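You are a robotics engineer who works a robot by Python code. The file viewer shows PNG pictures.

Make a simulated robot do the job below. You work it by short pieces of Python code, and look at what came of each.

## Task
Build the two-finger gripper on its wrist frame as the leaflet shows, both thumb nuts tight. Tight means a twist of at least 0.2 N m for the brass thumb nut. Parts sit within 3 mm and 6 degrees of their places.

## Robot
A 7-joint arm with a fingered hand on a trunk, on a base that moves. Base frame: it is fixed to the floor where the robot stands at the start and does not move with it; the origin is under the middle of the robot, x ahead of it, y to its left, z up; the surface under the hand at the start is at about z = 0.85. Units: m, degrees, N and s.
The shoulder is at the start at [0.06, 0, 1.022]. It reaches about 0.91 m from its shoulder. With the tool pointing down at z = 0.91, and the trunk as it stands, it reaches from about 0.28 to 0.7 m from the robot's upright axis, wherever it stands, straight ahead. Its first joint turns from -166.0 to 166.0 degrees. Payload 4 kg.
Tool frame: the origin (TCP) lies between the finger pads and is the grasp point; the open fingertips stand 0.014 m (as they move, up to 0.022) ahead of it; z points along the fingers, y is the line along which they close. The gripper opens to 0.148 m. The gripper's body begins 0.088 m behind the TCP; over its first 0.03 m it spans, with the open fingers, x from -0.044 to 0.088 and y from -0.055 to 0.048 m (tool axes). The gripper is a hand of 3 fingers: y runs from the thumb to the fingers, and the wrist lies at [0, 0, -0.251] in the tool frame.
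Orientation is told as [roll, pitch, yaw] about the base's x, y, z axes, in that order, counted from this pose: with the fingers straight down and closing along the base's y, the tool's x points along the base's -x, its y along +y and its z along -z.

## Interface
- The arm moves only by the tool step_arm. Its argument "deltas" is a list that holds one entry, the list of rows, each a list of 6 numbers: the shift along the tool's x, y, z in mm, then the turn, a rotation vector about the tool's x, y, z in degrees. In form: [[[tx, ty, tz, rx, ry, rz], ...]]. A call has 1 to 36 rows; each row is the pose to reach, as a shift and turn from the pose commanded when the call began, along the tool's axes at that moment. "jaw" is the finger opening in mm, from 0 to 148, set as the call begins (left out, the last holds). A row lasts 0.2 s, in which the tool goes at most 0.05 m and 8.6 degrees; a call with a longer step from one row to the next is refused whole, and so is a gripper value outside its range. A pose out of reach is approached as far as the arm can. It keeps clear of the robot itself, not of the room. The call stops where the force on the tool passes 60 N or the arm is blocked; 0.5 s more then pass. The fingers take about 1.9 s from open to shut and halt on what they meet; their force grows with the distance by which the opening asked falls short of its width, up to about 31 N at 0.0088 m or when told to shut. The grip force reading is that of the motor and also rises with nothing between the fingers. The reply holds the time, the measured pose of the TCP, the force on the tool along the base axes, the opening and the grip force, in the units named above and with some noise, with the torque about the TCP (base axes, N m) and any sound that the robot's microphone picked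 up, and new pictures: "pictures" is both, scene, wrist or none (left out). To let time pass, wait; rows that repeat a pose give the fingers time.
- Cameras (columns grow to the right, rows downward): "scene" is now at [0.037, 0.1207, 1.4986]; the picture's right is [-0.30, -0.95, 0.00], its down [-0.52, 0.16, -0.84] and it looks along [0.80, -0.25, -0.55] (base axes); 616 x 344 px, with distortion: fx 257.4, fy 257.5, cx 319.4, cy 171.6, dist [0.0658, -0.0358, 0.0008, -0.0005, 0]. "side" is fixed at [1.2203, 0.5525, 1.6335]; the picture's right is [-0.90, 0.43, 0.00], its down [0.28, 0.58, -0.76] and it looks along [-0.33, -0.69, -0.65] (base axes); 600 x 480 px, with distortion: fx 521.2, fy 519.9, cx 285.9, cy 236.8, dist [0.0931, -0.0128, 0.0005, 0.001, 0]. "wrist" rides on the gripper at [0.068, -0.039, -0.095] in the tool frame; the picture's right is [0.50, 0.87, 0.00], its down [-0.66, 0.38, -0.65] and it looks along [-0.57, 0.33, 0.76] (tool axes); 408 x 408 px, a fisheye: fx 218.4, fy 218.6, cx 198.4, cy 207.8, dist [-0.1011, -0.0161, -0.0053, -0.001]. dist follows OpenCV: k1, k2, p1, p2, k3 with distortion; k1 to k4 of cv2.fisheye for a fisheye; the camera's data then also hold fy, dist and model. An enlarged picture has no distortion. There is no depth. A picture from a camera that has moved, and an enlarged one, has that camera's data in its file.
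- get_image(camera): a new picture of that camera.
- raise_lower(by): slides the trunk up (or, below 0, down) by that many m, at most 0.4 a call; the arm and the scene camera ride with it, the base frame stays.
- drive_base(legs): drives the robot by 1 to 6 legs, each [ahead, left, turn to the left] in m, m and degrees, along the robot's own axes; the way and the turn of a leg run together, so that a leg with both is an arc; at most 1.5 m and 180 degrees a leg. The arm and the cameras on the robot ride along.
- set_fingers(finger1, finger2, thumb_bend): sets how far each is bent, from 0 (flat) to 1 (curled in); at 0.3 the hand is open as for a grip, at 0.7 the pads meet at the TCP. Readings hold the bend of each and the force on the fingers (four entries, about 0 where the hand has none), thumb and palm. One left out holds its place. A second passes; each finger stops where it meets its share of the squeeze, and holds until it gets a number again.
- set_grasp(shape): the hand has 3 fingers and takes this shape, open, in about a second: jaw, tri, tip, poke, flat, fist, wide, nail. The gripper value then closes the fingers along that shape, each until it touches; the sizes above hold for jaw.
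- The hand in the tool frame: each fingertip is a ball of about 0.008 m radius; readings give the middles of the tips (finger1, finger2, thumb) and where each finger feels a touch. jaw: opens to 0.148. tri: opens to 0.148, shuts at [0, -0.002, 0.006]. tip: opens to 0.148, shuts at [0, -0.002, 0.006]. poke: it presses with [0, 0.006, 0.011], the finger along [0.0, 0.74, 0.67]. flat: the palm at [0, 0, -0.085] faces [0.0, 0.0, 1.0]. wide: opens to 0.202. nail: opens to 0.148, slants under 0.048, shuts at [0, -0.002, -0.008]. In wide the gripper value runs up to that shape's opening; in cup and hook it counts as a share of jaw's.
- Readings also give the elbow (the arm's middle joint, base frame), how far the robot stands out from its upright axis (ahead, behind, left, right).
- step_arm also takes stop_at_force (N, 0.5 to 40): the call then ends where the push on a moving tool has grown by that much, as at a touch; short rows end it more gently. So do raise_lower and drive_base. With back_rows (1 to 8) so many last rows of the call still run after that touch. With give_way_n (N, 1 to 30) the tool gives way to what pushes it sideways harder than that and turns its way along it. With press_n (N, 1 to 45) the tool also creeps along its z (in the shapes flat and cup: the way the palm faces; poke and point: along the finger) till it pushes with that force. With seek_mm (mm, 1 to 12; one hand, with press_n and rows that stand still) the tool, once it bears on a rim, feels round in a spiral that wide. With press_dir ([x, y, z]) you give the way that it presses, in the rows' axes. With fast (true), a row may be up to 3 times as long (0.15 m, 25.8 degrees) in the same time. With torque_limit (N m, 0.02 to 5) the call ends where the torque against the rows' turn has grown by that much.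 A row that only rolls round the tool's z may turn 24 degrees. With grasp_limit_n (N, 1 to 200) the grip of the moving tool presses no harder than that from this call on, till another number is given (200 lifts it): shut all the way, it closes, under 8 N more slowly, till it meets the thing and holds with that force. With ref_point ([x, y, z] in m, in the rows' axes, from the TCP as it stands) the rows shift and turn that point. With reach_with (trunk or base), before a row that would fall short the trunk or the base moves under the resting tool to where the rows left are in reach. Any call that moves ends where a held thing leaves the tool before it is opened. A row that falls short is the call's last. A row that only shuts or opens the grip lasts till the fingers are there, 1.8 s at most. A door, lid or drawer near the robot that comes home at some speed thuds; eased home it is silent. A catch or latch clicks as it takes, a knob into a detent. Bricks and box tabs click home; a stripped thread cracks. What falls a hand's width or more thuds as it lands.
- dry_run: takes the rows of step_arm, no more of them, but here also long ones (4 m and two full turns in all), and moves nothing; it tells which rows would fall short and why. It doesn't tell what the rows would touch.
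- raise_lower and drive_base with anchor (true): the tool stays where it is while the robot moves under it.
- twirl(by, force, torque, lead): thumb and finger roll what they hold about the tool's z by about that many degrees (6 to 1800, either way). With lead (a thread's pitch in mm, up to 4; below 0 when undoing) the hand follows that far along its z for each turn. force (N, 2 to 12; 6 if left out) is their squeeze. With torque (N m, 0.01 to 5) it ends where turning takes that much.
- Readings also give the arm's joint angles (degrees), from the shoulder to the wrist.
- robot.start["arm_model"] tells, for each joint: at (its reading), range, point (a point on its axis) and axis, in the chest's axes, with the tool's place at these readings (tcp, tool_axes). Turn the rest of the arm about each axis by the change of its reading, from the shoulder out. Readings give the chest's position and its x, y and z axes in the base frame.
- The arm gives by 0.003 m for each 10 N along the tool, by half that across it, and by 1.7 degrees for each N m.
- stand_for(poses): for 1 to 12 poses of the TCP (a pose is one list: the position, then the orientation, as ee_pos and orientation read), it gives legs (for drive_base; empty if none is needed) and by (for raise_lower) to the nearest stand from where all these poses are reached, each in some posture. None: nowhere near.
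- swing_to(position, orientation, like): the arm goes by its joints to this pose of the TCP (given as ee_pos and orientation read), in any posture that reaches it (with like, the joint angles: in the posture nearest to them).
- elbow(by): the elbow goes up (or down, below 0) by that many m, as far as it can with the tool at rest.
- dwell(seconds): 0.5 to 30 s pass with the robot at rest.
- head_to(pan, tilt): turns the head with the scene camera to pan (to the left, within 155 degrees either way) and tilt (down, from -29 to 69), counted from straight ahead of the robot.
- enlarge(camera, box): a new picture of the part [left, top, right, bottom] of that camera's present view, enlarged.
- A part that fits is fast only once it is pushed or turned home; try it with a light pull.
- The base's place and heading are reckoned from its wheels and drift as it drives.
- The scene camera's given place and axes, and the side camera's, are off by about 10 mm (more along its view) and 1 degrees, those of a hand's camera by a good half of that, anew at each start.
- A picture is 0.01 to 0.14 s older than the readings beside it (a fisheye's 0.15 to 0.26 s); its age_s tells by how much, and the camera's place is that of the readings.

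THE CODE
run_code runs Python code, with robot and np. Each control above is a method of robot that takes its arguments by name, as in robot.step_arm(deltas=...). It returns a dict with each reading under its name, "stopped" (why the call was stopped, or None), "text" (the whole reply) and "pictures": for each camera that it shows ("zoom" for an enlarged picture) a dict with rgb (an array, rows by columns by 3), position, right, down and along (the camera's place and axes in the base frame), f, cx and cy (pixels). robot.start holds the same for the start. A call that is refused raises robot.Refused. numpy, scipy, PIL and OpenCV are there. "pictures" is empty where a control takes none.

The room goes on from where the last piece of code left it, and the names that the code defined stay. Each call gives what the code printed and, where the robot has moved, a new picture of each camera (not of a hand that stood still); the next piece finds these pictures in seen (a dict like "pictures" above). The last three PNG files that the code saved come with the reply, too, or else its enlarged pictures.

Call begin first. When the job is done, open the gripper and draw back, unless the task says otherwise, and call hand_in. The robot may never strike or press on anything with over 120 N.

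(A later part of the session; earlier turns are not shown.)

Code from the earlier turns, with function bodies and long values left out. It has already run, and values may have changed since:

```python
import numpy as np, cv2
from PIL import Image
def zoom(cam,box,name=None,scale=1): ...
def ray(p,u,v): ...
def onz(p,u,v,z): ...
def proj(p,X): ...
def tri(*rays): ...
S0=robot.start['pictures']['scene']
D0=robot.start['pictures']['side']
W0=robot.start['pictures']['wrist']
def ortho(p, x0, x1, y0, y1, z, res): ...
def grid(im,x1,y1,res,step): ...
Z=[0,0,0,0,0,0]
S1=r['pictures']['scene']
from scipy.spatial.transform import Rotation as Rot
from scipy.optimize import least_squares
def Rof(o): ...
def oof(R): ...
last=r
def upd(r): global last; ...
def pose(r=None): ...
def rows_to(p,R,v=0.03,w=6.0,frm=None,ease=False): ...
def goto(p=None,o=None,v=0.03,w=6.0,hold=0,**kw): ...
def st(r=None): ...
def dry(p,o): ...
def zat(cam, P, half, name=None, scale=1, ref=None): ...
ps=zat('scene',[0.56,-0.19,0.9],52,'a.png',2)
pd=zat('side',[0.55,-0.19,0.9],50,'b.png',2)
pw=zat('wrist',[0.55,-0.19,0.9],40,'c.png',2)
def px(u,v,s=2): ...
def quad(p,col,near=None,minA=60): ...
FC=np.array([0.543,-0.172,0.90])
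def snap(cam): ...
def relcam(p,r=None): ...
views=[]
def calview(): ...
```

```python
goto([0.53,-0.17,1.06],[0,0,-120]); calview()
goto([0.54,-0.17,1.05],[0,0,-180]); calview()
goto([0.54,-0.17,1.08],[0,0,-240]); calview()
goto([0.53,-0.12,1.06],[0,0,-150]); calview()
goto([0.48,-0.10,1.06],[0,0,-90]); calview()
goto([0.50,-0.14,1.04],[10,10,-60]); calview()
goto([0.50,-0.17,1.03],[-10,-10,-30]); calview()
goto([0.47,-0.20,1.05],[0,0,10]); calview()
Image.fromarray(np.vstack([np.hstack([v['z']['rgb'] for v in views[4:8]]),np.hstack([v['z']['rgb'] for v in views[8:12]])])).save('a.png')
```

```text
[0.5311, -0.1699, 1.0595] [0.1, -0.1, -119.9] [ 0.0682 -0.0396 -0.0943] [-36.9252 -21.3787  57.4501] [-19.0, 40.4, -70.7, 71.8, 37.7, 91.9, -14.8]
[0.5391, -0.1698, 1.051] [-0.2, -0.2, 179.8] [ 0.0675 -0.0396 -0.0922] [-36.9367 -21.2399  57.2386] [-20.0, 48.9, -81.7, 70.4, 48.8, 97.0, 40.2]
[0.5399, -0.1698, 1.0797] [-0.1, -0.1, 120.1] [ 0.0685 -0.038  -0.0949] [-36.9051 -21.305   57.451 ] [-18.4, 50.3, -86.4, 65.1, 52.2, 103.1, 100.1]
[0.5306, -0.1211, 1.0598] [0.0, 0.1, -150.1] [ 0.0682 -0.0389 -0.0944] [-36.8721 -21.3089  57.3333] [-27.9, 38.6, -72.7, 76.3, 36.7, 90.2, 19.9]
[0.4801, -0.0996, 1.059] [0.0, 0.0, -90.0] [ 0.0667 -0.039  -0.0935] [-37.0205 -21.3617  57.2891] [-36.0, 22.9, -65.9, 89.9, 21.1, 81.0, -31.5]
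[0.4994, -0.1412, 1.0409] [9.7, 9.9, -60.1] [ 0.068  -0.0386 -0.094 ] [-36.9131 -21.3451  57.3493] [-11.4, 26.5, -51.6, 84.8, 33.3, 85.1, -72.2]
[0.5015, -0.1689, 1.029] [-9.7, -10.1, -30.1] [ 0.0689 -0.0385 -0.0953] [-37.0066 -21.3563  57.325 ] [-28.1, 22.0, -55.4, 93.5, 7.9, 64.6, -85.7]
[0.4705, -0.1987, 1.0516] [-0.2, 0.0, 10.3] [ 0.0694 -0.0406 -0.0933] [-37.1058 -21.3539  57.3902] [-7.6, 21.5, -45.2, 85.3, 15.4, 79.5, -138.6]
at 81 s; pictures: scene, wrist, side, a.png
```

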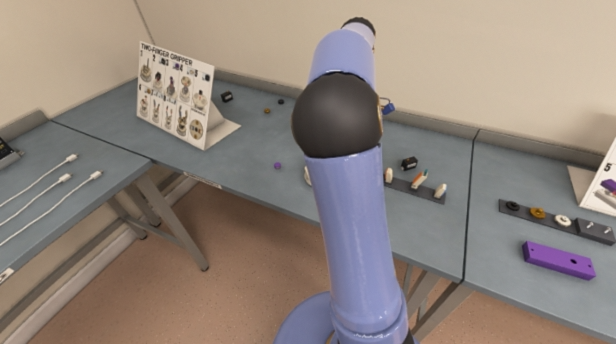

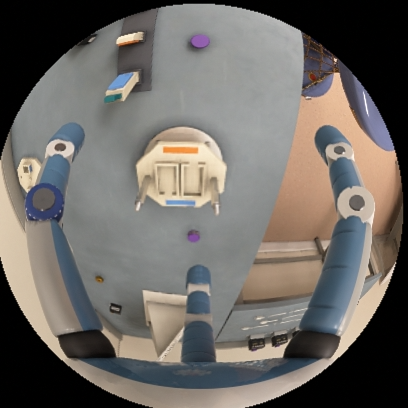

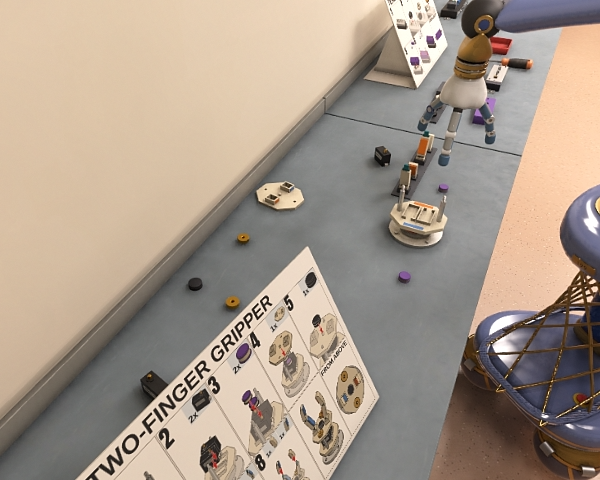

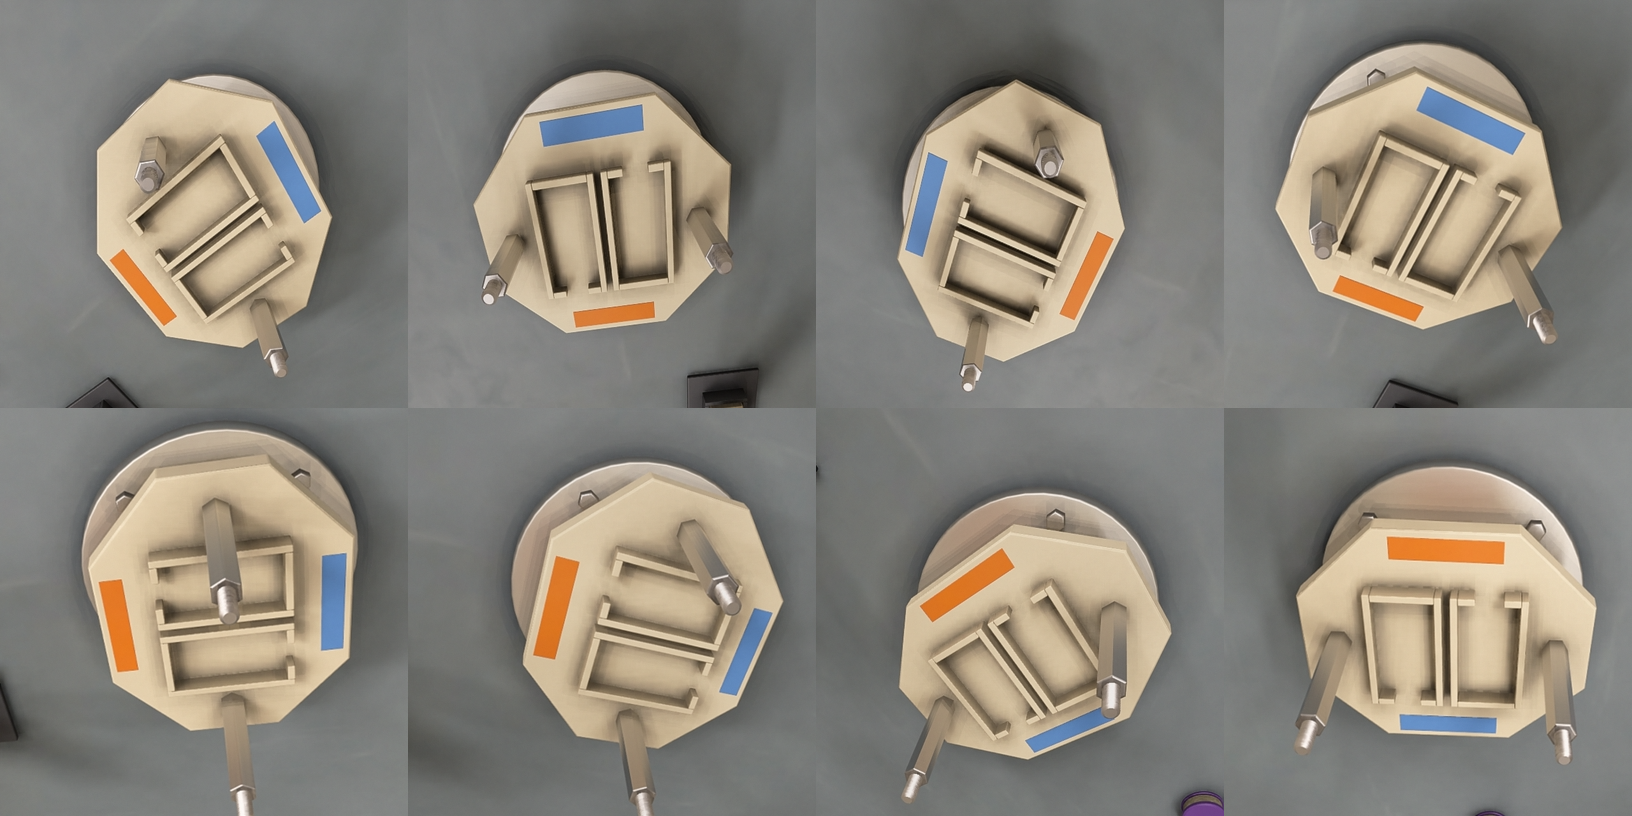

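```python
def Rz(a): return Rot.from_euler('z',a,degrees=True).as_matrix()
def camfix(p,e):
    C=np.stack([p['right'],p['down'],p['along']],1)
    Uu,_,Vt=np.linalg.svd(C); C=Uu@Vt
    C2=C@Rot.from_rotvec(e[3:6],degrees=True).as_matrix()
    q=dict(p); q['position']=np.array(p['position'])+C@np.array(e[:3]); q['right'],q['down'],q['along']=C2.T
    return q
def stripes(fp,dims):
    a0,a1,h=dims
    o=np.array([[-a0,-h,0],[-a1,-h,0],[-a1,h,0],[-a0,h,0]]); b=o*[-1,1,1]
    return {'o':o@Rz(fp[3]).T+fp[:3],'b':b@Rz(fp[3]).T+fp[:3]}
def getstripes(z,fp,dims=(0.038,0.047,0.022)):
    out=[]
    for c,P in stripes(fp,dims).items():
        uv=proj(z,P); q=quad(z,c,uv.mean(0))
        if q is None: continue
        d=uv-uv.mean(0); e=q-q.mean(0)
        best=min([np.roll(np.arange(4)[::s],k) for s in (1,-1) for k in range(4)],key=lambda I:np.sum((e[I]-d)**2))
        out.append((c,q[best],np.abs(e[best]-d).max()))
    return out
fp0=np.array([0.545,-0.168,0.90,38])
obs=[]
for i,v in enumerate(views):
    for c,q,e in getstripes(v['z'],fp0):
        if (i,c)!=(10,'b'): obs.append((i,c,q))
print(len(obs))
def res(x):
    S=stripes(x[6:10],x[10:13])
    return np.concatenate([(proj(camfix(views[i]['z'],x[:6]),S[c])-q).ravel() for i,c,q in obs])
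s=least_squares(res,np.r_[np.zeros(6),fp0,0.038,0.047,0.022],loss='soft_l1',x_scale=[.001]*3+[.2]*3+[.001]*3+[.2]+[.001]*3)
print(s.x, np.sqrt(np.mean(s.fun**2)))
print(np.sqrt((s.fun.reshape(-1,8)**2).mean(1)).round(2))
print(np.sqrt(np.diag(np.linalg.inv(s.jac.T@s.jac)))*np.sqrt(np.mean(s.fun**2)))
```

```text
23
[ 0.0008 -0.0011  0.0047  0.0145 -0.3024 -0.6898  0.5502 -0.1648  0.8964
 38.1655  0.0379  0.0469  0.022 ] 1.1645054085472053
[0.35 0.2  0.13 0.25 1.65 1.83 1.24 1.64 0.64 0.69 1.33 1.44 1.42 0.93
 1.   1.46 0.99 1.15 0.35 0.62 1.53 1.9  1.08]
[0.0008 0.0008 0.0007 0.1258 0.1416 0.127  0.0001 0.0001 0.0011 0.1112
 0.0001 0.0001 0.0001]
at 81 s; pictures: none, as the robot has not moved
```

```python
AM=robot.start['arm_model']
def fk(q,chest=None,axes=None,pts=False):
    T=np.eye(4); out=[]
    for a,a0,pt,ax in zip(q,AM['at'],AM['point'],AM['axis']):
        ax=np.array(ax)/np.linalg.norm(ax); out.append(T[:3,:3]@pt+T[:3,3])
        Rj=Rot.from_rotvec(ax*(a-a0),degrees=True).as_matrix(); M=np.eye(4); M[:3,:3]=Rj; M[:3,3]=np.array(pt)-Rj@pt
        T=T@M
    P=T[:3,:3]@AM['tcp']+T[:3,3]; R=T[:3,:3]@np.array(AM['tool_axes']).T
    if chest is not None:
        A=np.array(axes).T; P=A@P+chest; R=A@R; out=[A@o+chest for o in out]
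    return (P,R,out) if pts else (P,R)
tc=np.mean([relcam(v['w'],v['r'])[0] for v in views],0)
Cc=Rot.from_matrix([relcam(v['w'],v['r'])[1] for v in views]).mean().as_matrix()
print(tc)
def withpose(p,P,R):
    q=dict(p); q['position']=P+R@tc; q['right'],q['down'],q['along']=(R@Cc).T; return q
def campose(p):
    C=np.stack([p['right'],p['down'],p['along']],1); R=C@Cc.T; Uu,_,Vt=np.linalg.svd(R); R=Uu@Vt
    return np.array(p['position'])-R@tc,R
for v in views:
    r=v['r']; P,R=fk(r['joint angles'],r['chest position'],r['chest axes']); Pc,Rc=campose(v['w'])
    print((np.array(r['ee_pos'])-Pc)*1000,(P-Pc)*1000,oof(Rc),r['chest position'],r['robot x, y, heading'])
for mode in ['ee','fk']:
    vs=[withpose(v['z'],*(pose(v['r']) if mode=='ee' else fk(v['r']['joint angles'],v['r']['chest position'],v['r']['chest axes']))) for v in views]
    def res2(x):
        S=stripes(x[6:10],x[10:13])
        return np.concatenate([(proj(camfix(vs[i],x[:6]),S[c])-q).ravel() for i,c,q in obs])
    s2=least_squares(res2,s.x,loss='soft_l1',x_scale=[.001]*3+[.2]*3+[.001]*3+[.2]+[.001]*3)
    print(mode,s2.x, np.sqrt(np.mean(s2.fun**2)))
```

```text
[ 0.0679 -0.0388 -0.0937]
[-0.8371 -1.603   0.9959] [-0.163  -1.1021  0.4254] [ 0.0684  0.0355 -0.0144] [0.0004, -0.0002, 1.0224] [-0.0001, 0.0024, -0.2]
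[-0.0723 -0.7468 -0.0649] [ 0.6257 -0.6726  0.5768] [-0.0645 -0.0074  0.0373] [0.0005, -0.0002, 1.0224] [-0.0001, 0.0024, -0.2]
[-0.298   0.4611  0.2058] [-0.0036 -1.4381  0.016 ] [ 0.0519 -0.05   -0.0457] [0.0005, -0.0002, 1.0219] [-0.0001, 0.0024, -0.2]
[-0.9455  1.012   0.9649] [-0.0776 -0.2133  0.12  ] [ -0.0346  -0.2179 -59.9062] [-0.0005, -0.0007, 1.0205] [-0.0001, 0.0024, -0.2]
[ 0.6981 -0.72   -0.5547] [0.4042 0.0996 0.3751] [   0.0871   -0.0808 -120.0158] [0.0, 0.0011, 1.0226] [-0.0001, 0.0024, -0.2]
[ 0.1403 -0.6141  1.5892] [ 2.0506 -1.799  -0.6601] [ -0.2038  -0.1252 179.9253] [0.001, -0.0003, 1.02] [-0.0001, 0.0024, -0.2]
[ 0.2265  0.9208 -1.0487] [-0.0345  0.8271 -0.9687] [ -0.0997  -0.0138 120.007 ] [-0.0011, 0.0004, 1.0225] [-0.0001, 0.0024, -0.2]
[-0.3055 -0.3347 -0.5555] [ 1.1687 -0.9028 -1.2276] [  -0.0595    0.1725 -150.0886] [0.0009, -0.0013, 1.0226] [-0.0001, 0.0024, -0.2]
[0.0914 1.2366 0.1215] [ 1.0894 -1.1089 -0.3676] [  0.03    -0.0493 -89.9567] [0.0009, -0.0013, 1.0221] [-0.0001, 0.0024, -0.2]
[-0.0492 -0.1676 -0.3224] [ 1.6597 -1.03   -0.974 ] [  9.6626   9.9301 -60.1081] [0.0009, -0.0014, 1.0221] [-0.0001, 0.0024, -0.2]
[ 0.7425 -1.1658 -1.3897] [ 0.6364 -1.2007 -1.5528] [ -9.6728 -10.1281 -30.0833] [0.0002, 0.0003, 1.0213] [-0.0001, 0.0024, -0.2]
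[1.093  1.8167 0.2752] [ 1.0077  0.6863 -0.9771] [-0.07   -0.0611 10.2591] [0.0002, 0.0002, 1.0212] [-0.0001, 0.0024, -0.2]
ee [-0.0027 -0.0027  0.0045 -0.2789  0.4136 -0.6009  0.5499 -0.1645  0.8967
 38.4464  0.0379  0.047   0.022 ] 0.9259883282737521
fk [-0.0026 -0.0026  0.0045 -0.3847  0.2497 -0.199   0.5507 -0.1656  0.8971
 37.9477  0.0379  0.0469  0.0219] 1.6528622976104559
at 81 s; pictures: none, as the robot has not moved
```

```python
def avgpose(p,r):
    P1,R1=pose(r); P2,R2=campose(p)
    return 0.55*P1+0.45*P2, Rot.from_matrix([R1,R2]).mean().as_matrix()
vs=[withpose(v['z'],*avgpose(v['w'],v['r'])) for v in views]
s2=least_squares(res2,s.x,loss='soft_l1',x_scale=[.001]*3+[.2]*3+[.001]*3+[.2]+[.001]*3)
print(s2.x,np.sqrt(np.mean(s2.fun**2)))
EW=s2.x[:6].copy(); FP=s2.x[6:10].copy()
def fixw(p,r=None):
    r=r or last
    P,R=avgpose(p,r)
    q=camfix(withpose(p,P,R),EW); q['tcp']=P; q['R']=R; return q
goto([0.42,0.0,1.06],[0,0,-100]); 
goto([0.42,0.0,1.06],[0,0,-210]); upd(robot.dwell(seconds=0.5))
wa=fixw(snap('wrist')); Image.fromarray(wa['rgb']).resize((816,816)).save('a.png'); st()
```

```text
[-0.0013 -0.0019  0.0046 -0.132   0.1122 -0.6254  0.55   -0.1647  0.8965
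 38.3229  0.0379  0.047   0.022 ] 0.7518961111162926
t 89.6 pos [0.4206, -0.0005, 1.0619] ori [0.0, -0.1, 150.4] F [-0.1, -0.6, 0.2] M [-0.03, -0.01, 0.01] w 0.1462 gf 0.0 q [-46.9, 0.4, -47.2, 104.4, 0.4, 75.4, 119.2]
at 90 s; pictures: scene, wrist, side, a.png
```

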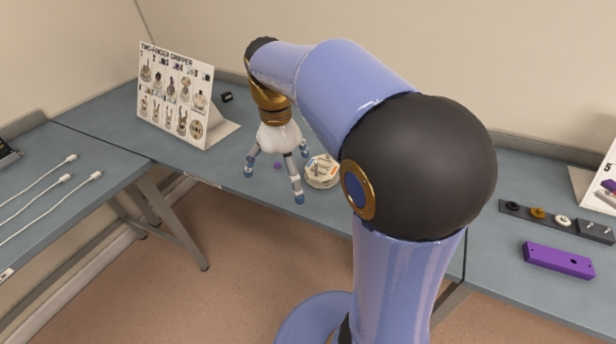

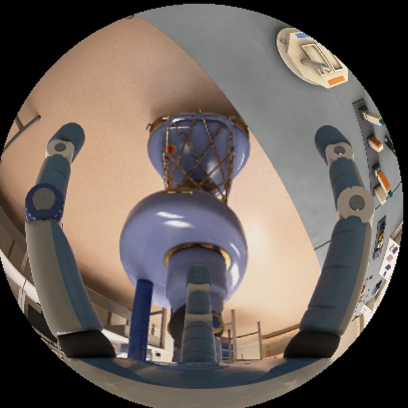

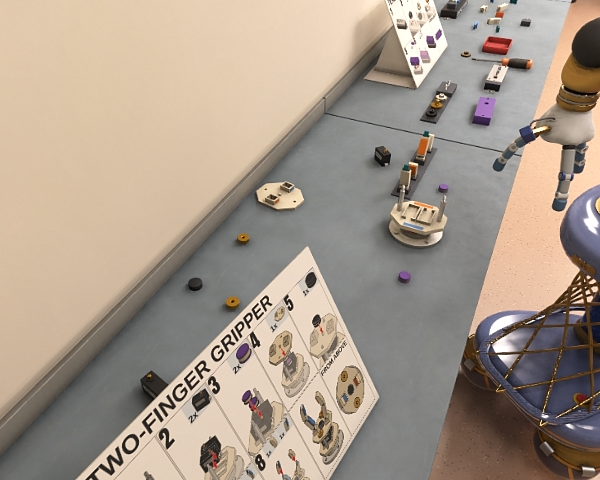

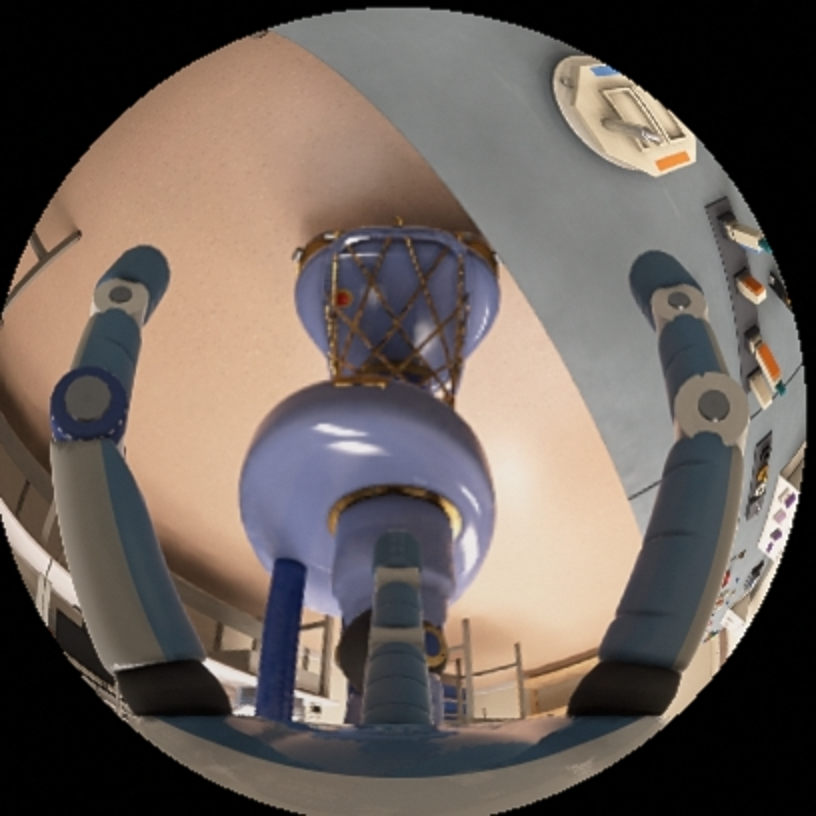

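```python
rows=[]
for z in (0.83,0.78):
    rows.append(np.hstack([grid(ortho(p,-0.2,0.4,-0.3,0.3,z,0.0015),0.4,0.3,0.0015,0.1) for p in (wa,S1,D0,fixw(W0,robot.start))]))
Image.fromarray(np.vstack(rows)).save('a.png')
```

```text
at 90 s; pictures: a.png
```

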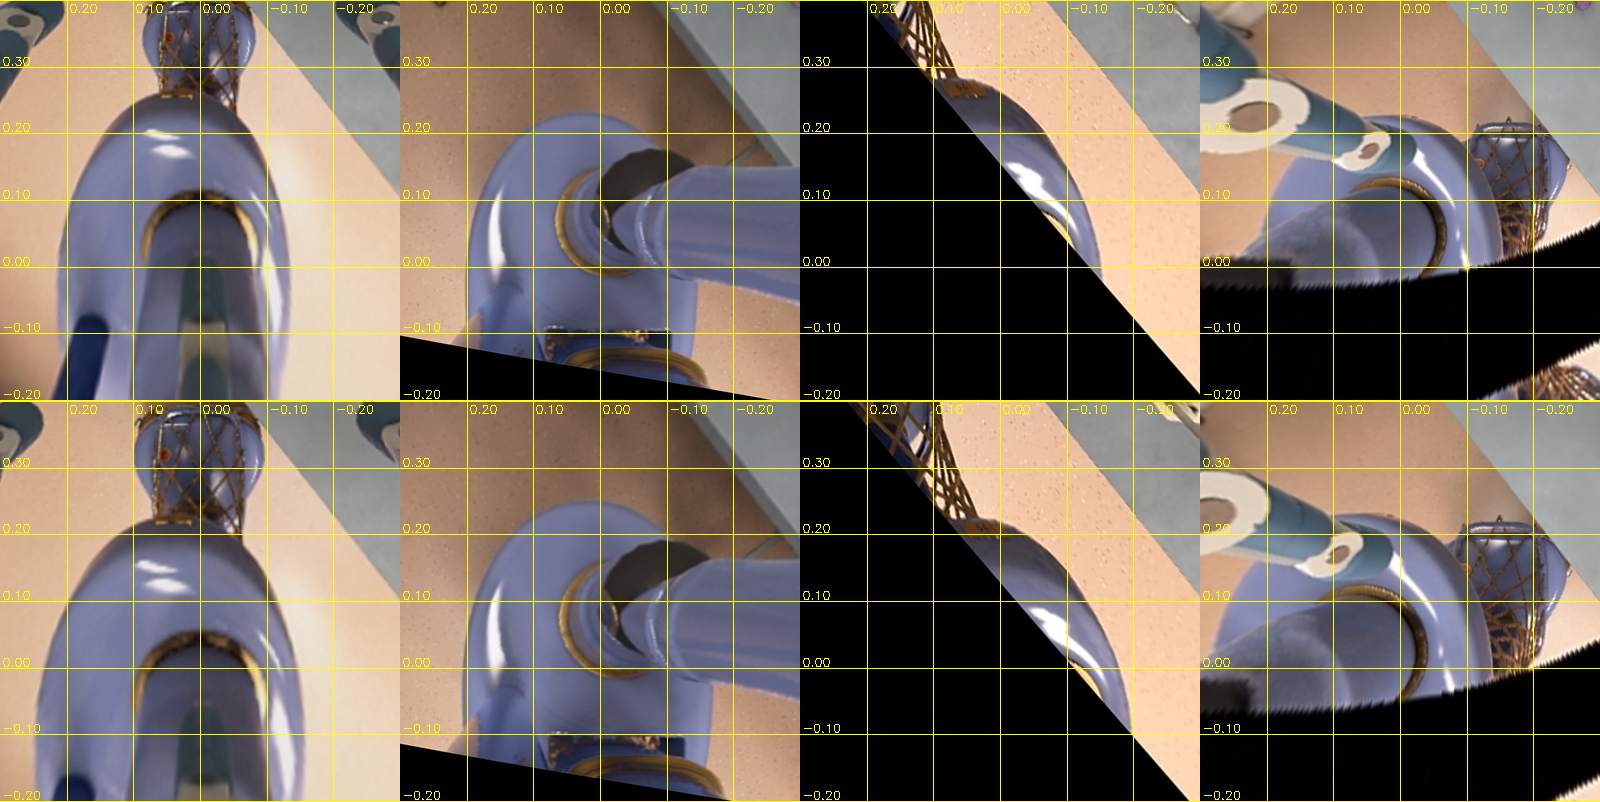

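```python
goto([0.50,0.0,1.10],[0,0,-110]); goto([0.55,0.0,1.10],[0,0,-55]); upd(robot.dwell(seconds=0.5))
wb=fixw(snap('wrist')); st()
def zw(P,half,name=None,scale=2,base=None):
    base=base or fixw(snap('wrist'))
    return fixw(zat('wrist',P,half,name,scale,ref=base))
z1=zw([1.2,-0.02,0.87],40,'a.png'); z2=zw([0.97,-0.22,0.86],55,'b.png'); z3=zw([0.93,0.1,0.95],75,'c.png')
```

```text
t 96.2 pos [0.5489, 0.0001, 1.101] ori [0.0, -0.2, -55.3] F [0.2, -0.1, -1.3] M [0.03, 0.03, -0.02] w 0.1462 gf 0.0 q [-20.9, 25.4, -32.6, 67.6, 13.2, 90.4, -43.7]
at 96 s; pictures: scene, wrist, side, a.png, b.png, c.png
```

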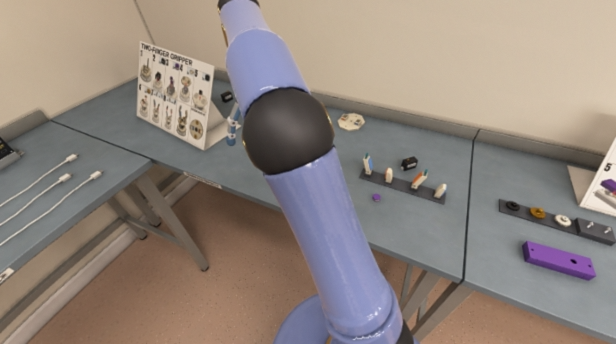

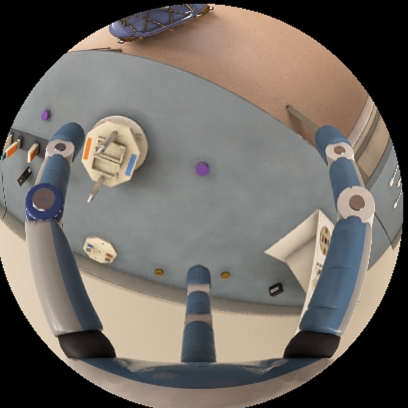

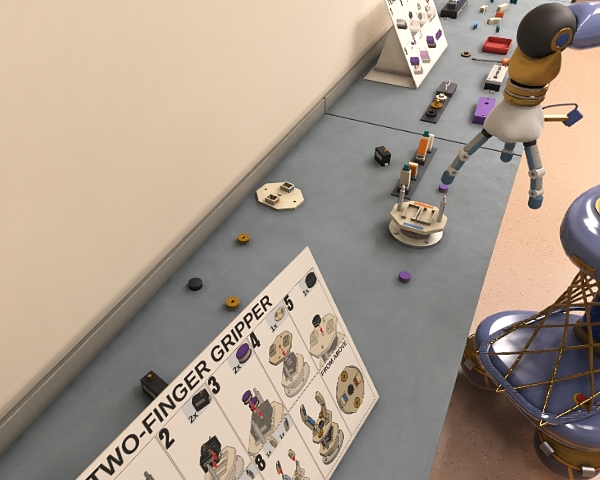

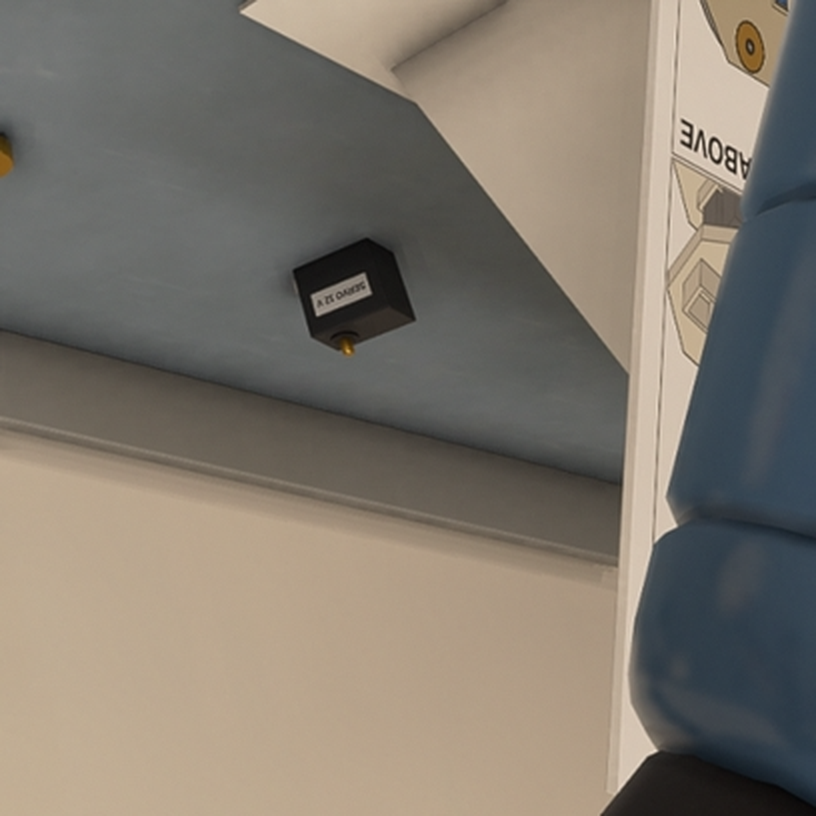

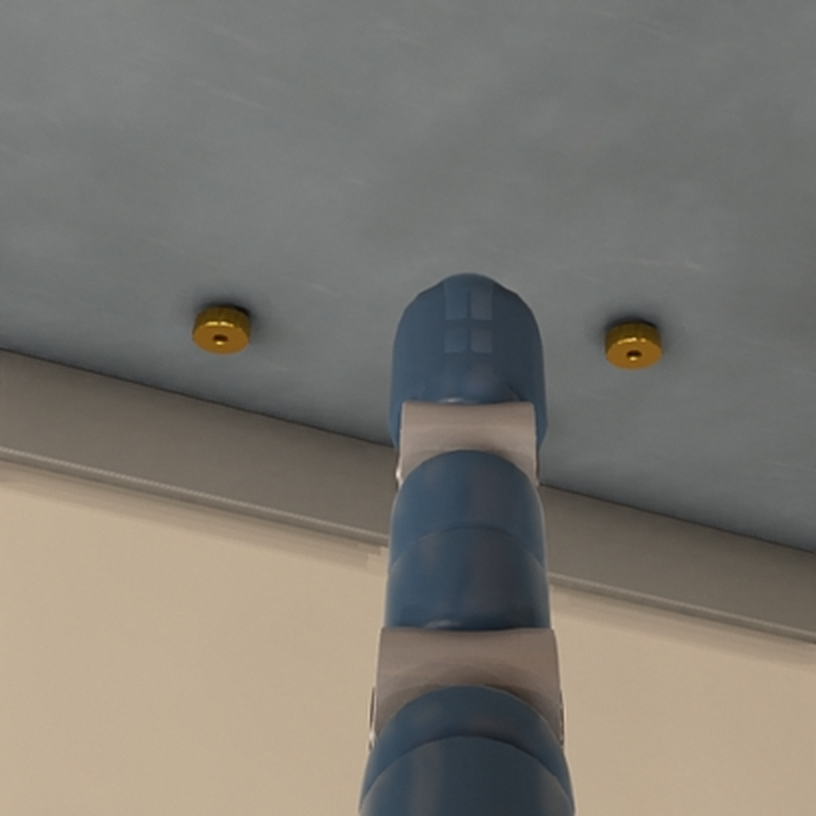

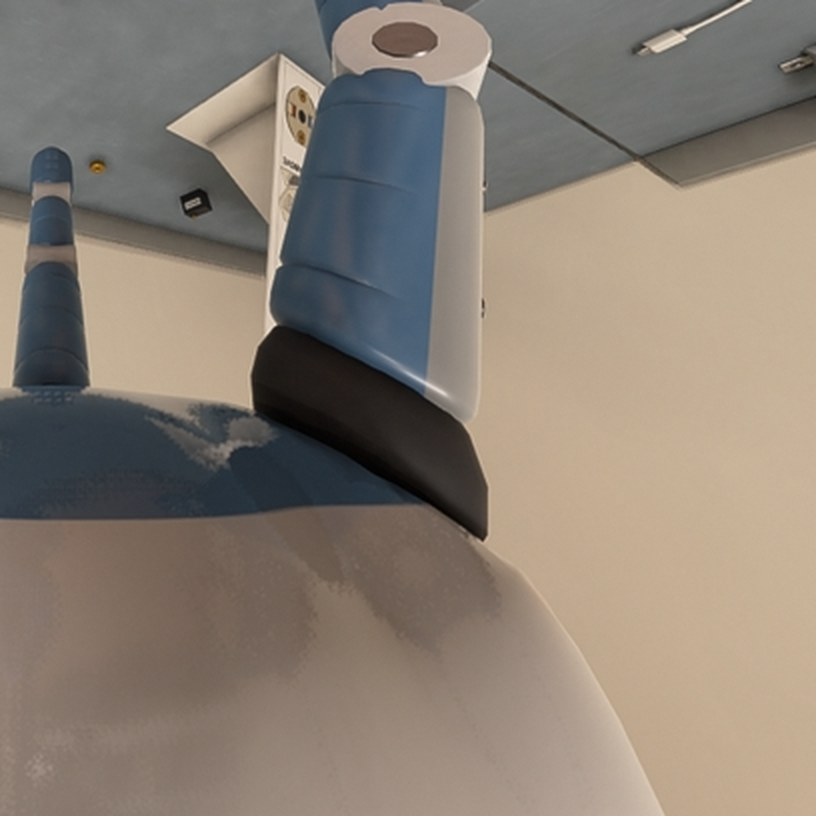

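```python
d1=zoom('side',[120,335,220,415],'a.png',1.5)
d2=zoom('side',[170,228,270,308],'b.png',1.5)
goto([0.45,-0.15,1.12],[0,0,-30]); goto([0.30,-0.25,1.12],[0,0,-10]); upd(robot.dwell(seconds=0.5))
s1=zoom('scene',[195,65,330,155],'c.png',2)
```

```text
at 100 s; pictures: scene, wrist, side, a.png, b.png, c.png
```

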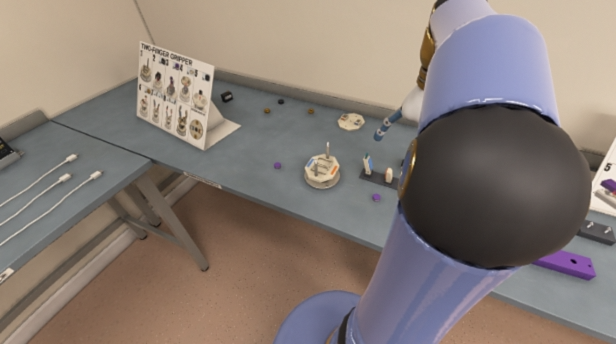

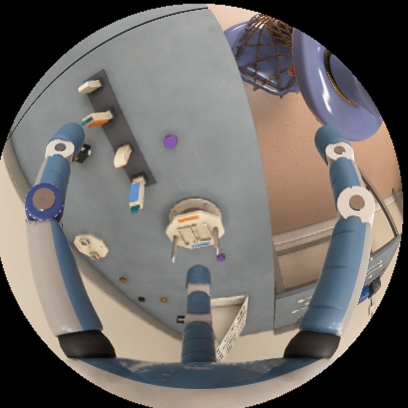

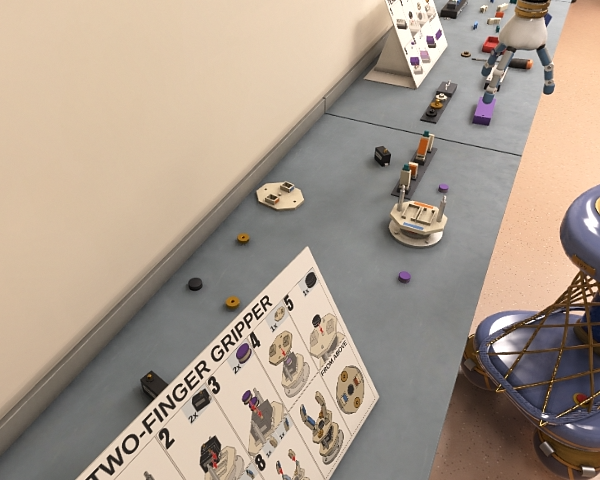

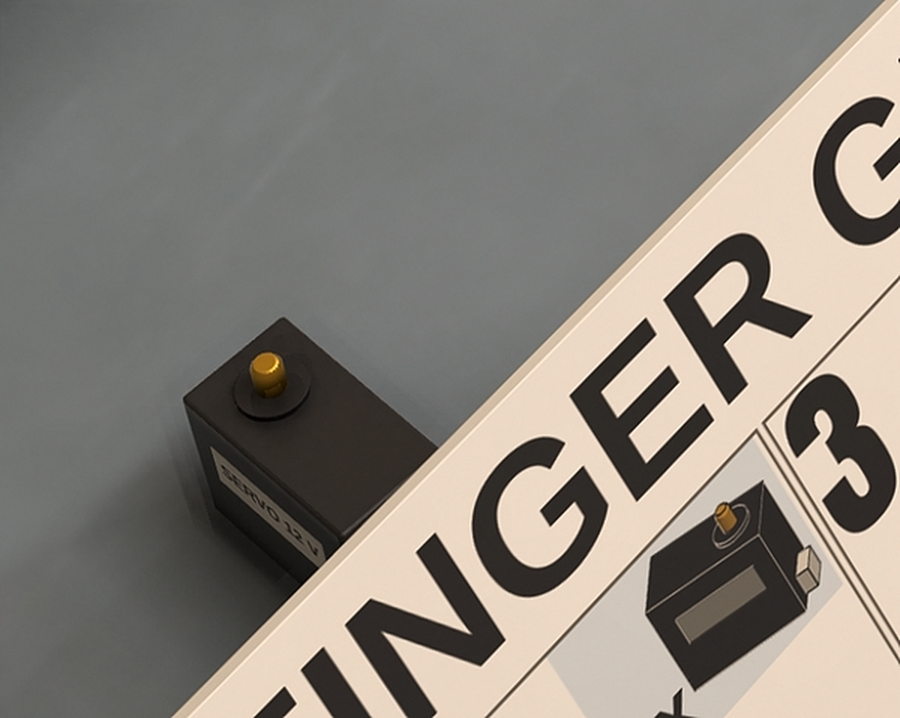

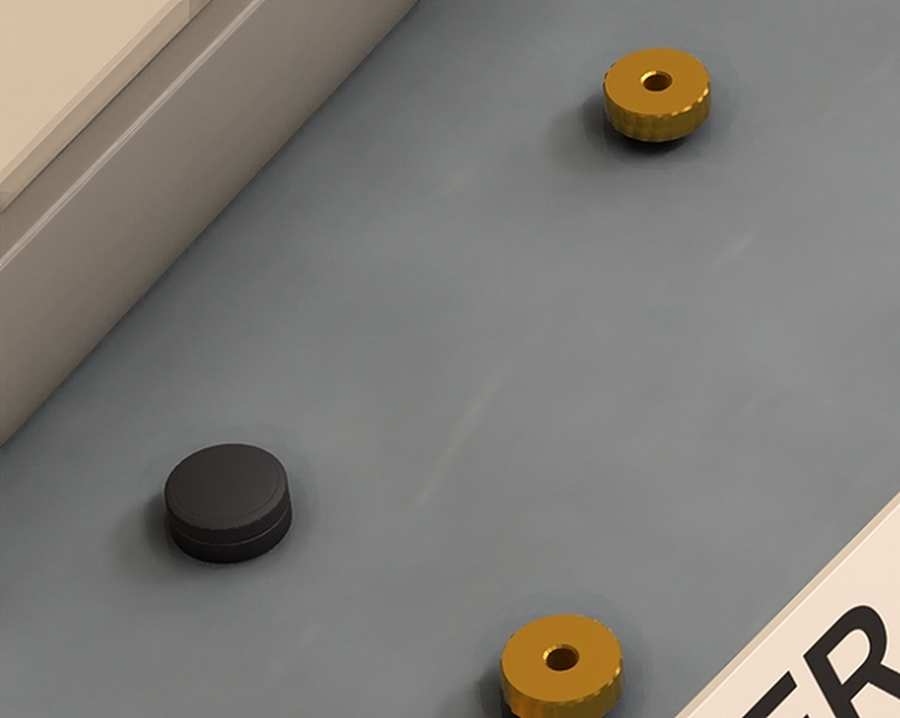

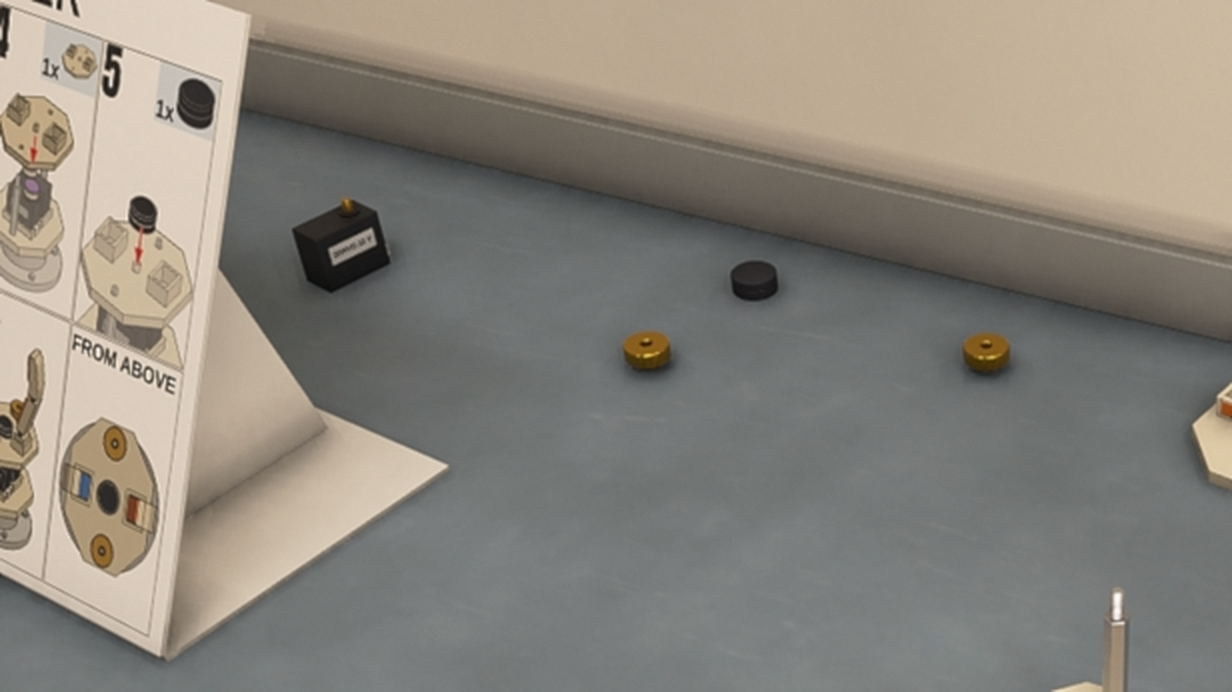

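```python
wv=[withpose(v['z'],*avgpose(v['w'],v['r'])) for v in views]; wv=[camfix(p,EW) for p in wv]
O={
'srv2':[('w',z1,px(348,351)),('d',d1,px(266,362,1.5)),('s',s1,px(347,199))],
'nut1':[('w',z2,px(633,355)),('d',d2,px(561,657,1.5)),('s',s1,px(646,342))],
'nut2':[('w',z2,px(220,340)),('d',d2,px(656,80,1.5)),('s',s1,px(986,344))],
'cap':[('d',d2,px(227,485,1.5)),('s',s1,px(753,272))],
'studA':[('s',ps,px(686,88)),('d',pd,px(503,163)),('w',fixw(pw,robot.start),px(300,665)),('w',wv[5],(488-408,299)),('w',wv[6],(1050-816,166))],
'studB':[('s',ps,px(543,294)),('d',pd,px(990,290)),('w',fixw(pw,robot.start),px(717,636)),('w',wv[5],(723-408,266)),('w',wv[6],(968-816,385))],
'leafBack':[('w',z1,px(240,10)),('s',s1,px(447,466))],
'leafTR':[('s',s1,px(249,15)),('d',D0,(308,246))],
'leafBR':[('s',s1,px(165,657)),('d',D0,(380,396))],
'sp1':[('s',ps,px(87,353)),('d',D0,(404,275.2)),('w',wb,(202.5,169.5))],
}
O['studA']=O['studA'][:3]+[('w',wv[5],(723-408,266)),('w',wv[6],(968-816,385))]
O['studB']=O['studB'][:3]+[('w',wv[5],(488-408,299)),('w',wv[6],(1050-816,166))]
names=list(O)
Sd=getstripes(pd,FP); Ss=getstripes(ps,FP); SP=stripes(FP,(0.038,0.047,0.022))
def cf(k,p,x): return p if k=='w' else camfix(p,x[:6] if k=='d' else x[6:12])
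def res3(x):
    out=[]
    for i,n in enumerate(names):
        X=x[12+3*i:15+3*i]
        for k,p,uv in O[n]:
            q=cf(k,p,x); sig=np.hypot(0.7,p['f']*(0.0015 if k=='w' else 0.0003))
            out.append((proj(q,X)[0]-uv)/sig)
    for k,p,S in (('d',pd,Sd),('s',ps,Ss)):
        for c,q,e in S: out.append((proj(cf(k,p,x),SP[c])-q).ravel()/0.7)
    out.append(x[:12]/np.array([.01,.01,.015,1,1,1]*2))
    return np.concatenate(out)
X0=np.concatenate([tri(*[ray(p,*uv) for k,p,uv in O[n]])[0] for n in names])
s3=least_squares(res3,np.r_[np.zeros(12),X0],x_scale='jac',loss='soft_l1')
ED=s3.x[:6]; ES=s3.x[6:12]; print(ED,ES,np.abs(s3.fun).max(),np.sqrt(np.mean(s3.fun**2)))
ang=np.radians(38.3); U=np.array([np.cos(ang),np.sin(ang),0]); Wv=np.array([np.sin(ang),-np.cos(ang),0])
def uw(X): return np.array([X@U,X@Wv,X[2]])
PT={n:s3.x[12+3*i:15+3*i] for i,n in enumerate(names)}
for n in names: print(n,PT[n],uw(PT[n]))
D0c=camfix(D0,ED); S0c=camfix(S0,ES)
for uv in [(521,155),(480,330),(432,478)]: print('edge',uw(onz(D0c,*uv,0.85)))
for uv in [(132,157),(204,202),(0,318),(200,161)]: print('S',uw(onz(S0c,*uv,0.85)))
for uv in [(326,113),(150,292),(2,455)]: print('back',uw(onz(D0c,*uv,0.85)))
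print('leg',uw(onz(S0c,226,318,0)))
print('leafTL',uw(onz(S0c,217,99.5,PT['leafTR'][2])))
```

```text
[-0.0008  0.0065  0.0121 -0.0482  0.1262  0.1645] [-0.0031  0.0081 -0.0099 -0.0286 -0.88   -0.6857] 212.57634635861325 30.983347797380095
srv2 [ 1.2005 -0.009   0.893 ] [0.9366 0.7512 0.893 ]
nut1 [ 1.0126 -0.1292  0.8636] [0.7146 0.729  0.8636]
nut2 [ 0.921  -0.3012  0.8643] [0.5361 0.8072 0.8643]
cap [ 1.0618 -0.2132  0.8618] [0.7011 0.8254 0.8618]
studA [ 0.5774 -0.1985  0.9648] [0.3301 0.5136 0.9648]
studB [ 0.5218 -0.1293  0.9639] [0.3294 0.4249 0.9639]
leafBack [0.9744 0.0007 0.8435] [0.7651 0.6034 0.8435]
leafTR [0.9401 0.0381 1.1126] [0.7614 0.5527 1.1126]
leafBR [0.8645 0.1655 0.8535] [0.781  0.406  0.8535]
sp1 [ 0.6637 -0.0477  0.8589] [0.4913 0.4488 0.8589]
edge [-0.1185  0.3039  0.85  ]
edge [0.5609 0.2848 0.85  ]
edge [0.8733 0.2977 0.85  ]
S [1.4946 0.2965 0.85  ]
S [0.9103 0.2908 0.85  ]
S [ 0.93   -0.2666  0.85  ]
S [1.197  0.4637 0.85  ]
back [-0.123   0.8833  0.85  ]
back [0.7551 0.899  0.85  ]
back [1.1192 0.8863 0.85  ]
leg [0.9818 0.2554 0.    ]
leafTL [1.1855 0.6185 1.1126]
at 100 s; pictures: none, as the robot has not moved
```

```python
O['studA'][-1],O['studB'][-1]=O['studB'][-1],O['studA'][-1]
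s3=least_squares(res3,np.r_[np.zeros(12),X0],x_scale='jac',loss='soft_l1')
ED=s3.x[:6]; ES=s3.x[6:12]; print(ED,ES,np.abs(s3.fun).max(),np.sqrt(np.mean(s3.fun**2)))
print(s3.fun.round(1))
PT={n:s3.x[12+3*i:15+3*i] for i,n in enumerate(names)}
for n in names: print(n,PT[n],uw(PT[n]))
D0c=camfix(D0,ED); S0c=camfix(S0,ES)
for uv in [(521,155),(477,315),(432,478)]: print('edge',uw(onz(D0c,*uv,0.847)))
print(uw(np.r_[FP[:3]]))
def benchview(p,z=0.847,u0=-0.3,u1=1.4,w0=-0.1,w1=1.0,res=0.0015,step=0.1):
    ws=np.arange(w1,w0,-res); us=np.arange(u1,u0,-res)
    WW,UU=np.meshgrid(ws,us,indexing='ij')
    P=UU.reshape(-1,1)*U+WW.reshape(-1,1)*Wv+[0,0,z]
    uv=proj(p,P).astype(np.float32).reshape(*WW.shape,2)
    return grid(cv2.remap(np.ascontiguousarray(p['rgb']),uv[...,0],uv[...,1],cv2.INTER_CUBIC),w1,u1,res,step)
Image.fromarray(benchview(D0c)).save('a.png');Image.fromarray(benchview(wb)).save('b.png');Image.fromarray(benchview(S0c)).save('c.png')
```

```text
[-0.0033  0.0046  0.0106 -0.1623  0.2252  0.0809] [-0.0024  0.0065 -0.0106 -0.1324 -0.9303 -0.6087] 3.877936605876979 0.5781199379563458
[-0.2  0.1  0.   0.  -0.1  0.   0.5 -0.5 -0.1 -0.2  0.   0.1  0.2 -0.5
 -0.1 -0.2 -0.1 -0.   0.1  0.1  0.2 -0.2 -0.1  0.1 -0.8  0.7  0.1 -0.
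  3.9  1.  -0.8  1.3  0.1 -0.1 -0.1  0.7  0.3  0.2  1.7  0.4 -0.7  1.
  0.1  0.1  0.1  0.1  0.  -0.   0.   0.  -0.1  0.2 -0.2 -0.2  0.2  0.1
  0.7  0.4  0.3  1.1  0.2 -0.4 -0.4  0.3 -0.1  0.1  0.6 -0.9 -0.5  0.7
  0.2 -0.2  0.6 -0.6 -0.1  0.2 -0.2 -0.1  0.1  0.2  0.2  0.2 -0.1  0.2
 -0.1 -0.1 -0.2 -0.2 -0.1 -0.1  0.1 -0.3 -0.3  0.5  0.7 -0.2  0.2  0.1
 -0.2  0.7 -0.7 -0.1 -0.9 -0.6]
srv2 [ 1.2017 -0.0091  0.8926] [0.9374 0.7519 0.8926]
nut1 [ 1.0134 -0.1294  0.863 ] [0.7151 0.7296 0.863 ]
nut2 [ 0.9216 -0.3015  0.8635] [0.5364 0.8078 0.8635]
cap [ 1.0626 -0.2134  0.8609] [0.7016 0.8261 0.8609]
studA [ 0.5779 -0.2     0.9641] [0.3296 0.5151 0.9641]
studB [ 0.5219 -0.1293  0.9641] [0.3294 0.4249 0.9641]
leafBack [0.9752 0.0007 0.8431] [0.7658 0.6039 0.8431]
leafTR [0.941  0.0376 1.1128] [0.7617 0.5537 1.1128]
leafBR [0.8651 0.1658 0.8537] [0.7816 0.4061 0.8537]
sp1 [ 0.6638 -0.0476  0.859 ] [0.4915 0.4488 0.859 ]
edge [-0.1247  0.3032  0.847 ]
edge [0.5226 0.2961 0.847 ]
edge [0.8722 0.2973 0.847 ]
[0.3296 0.4701 0.8965]
at 100 s; pictures: a.png, b.png, c.png
```

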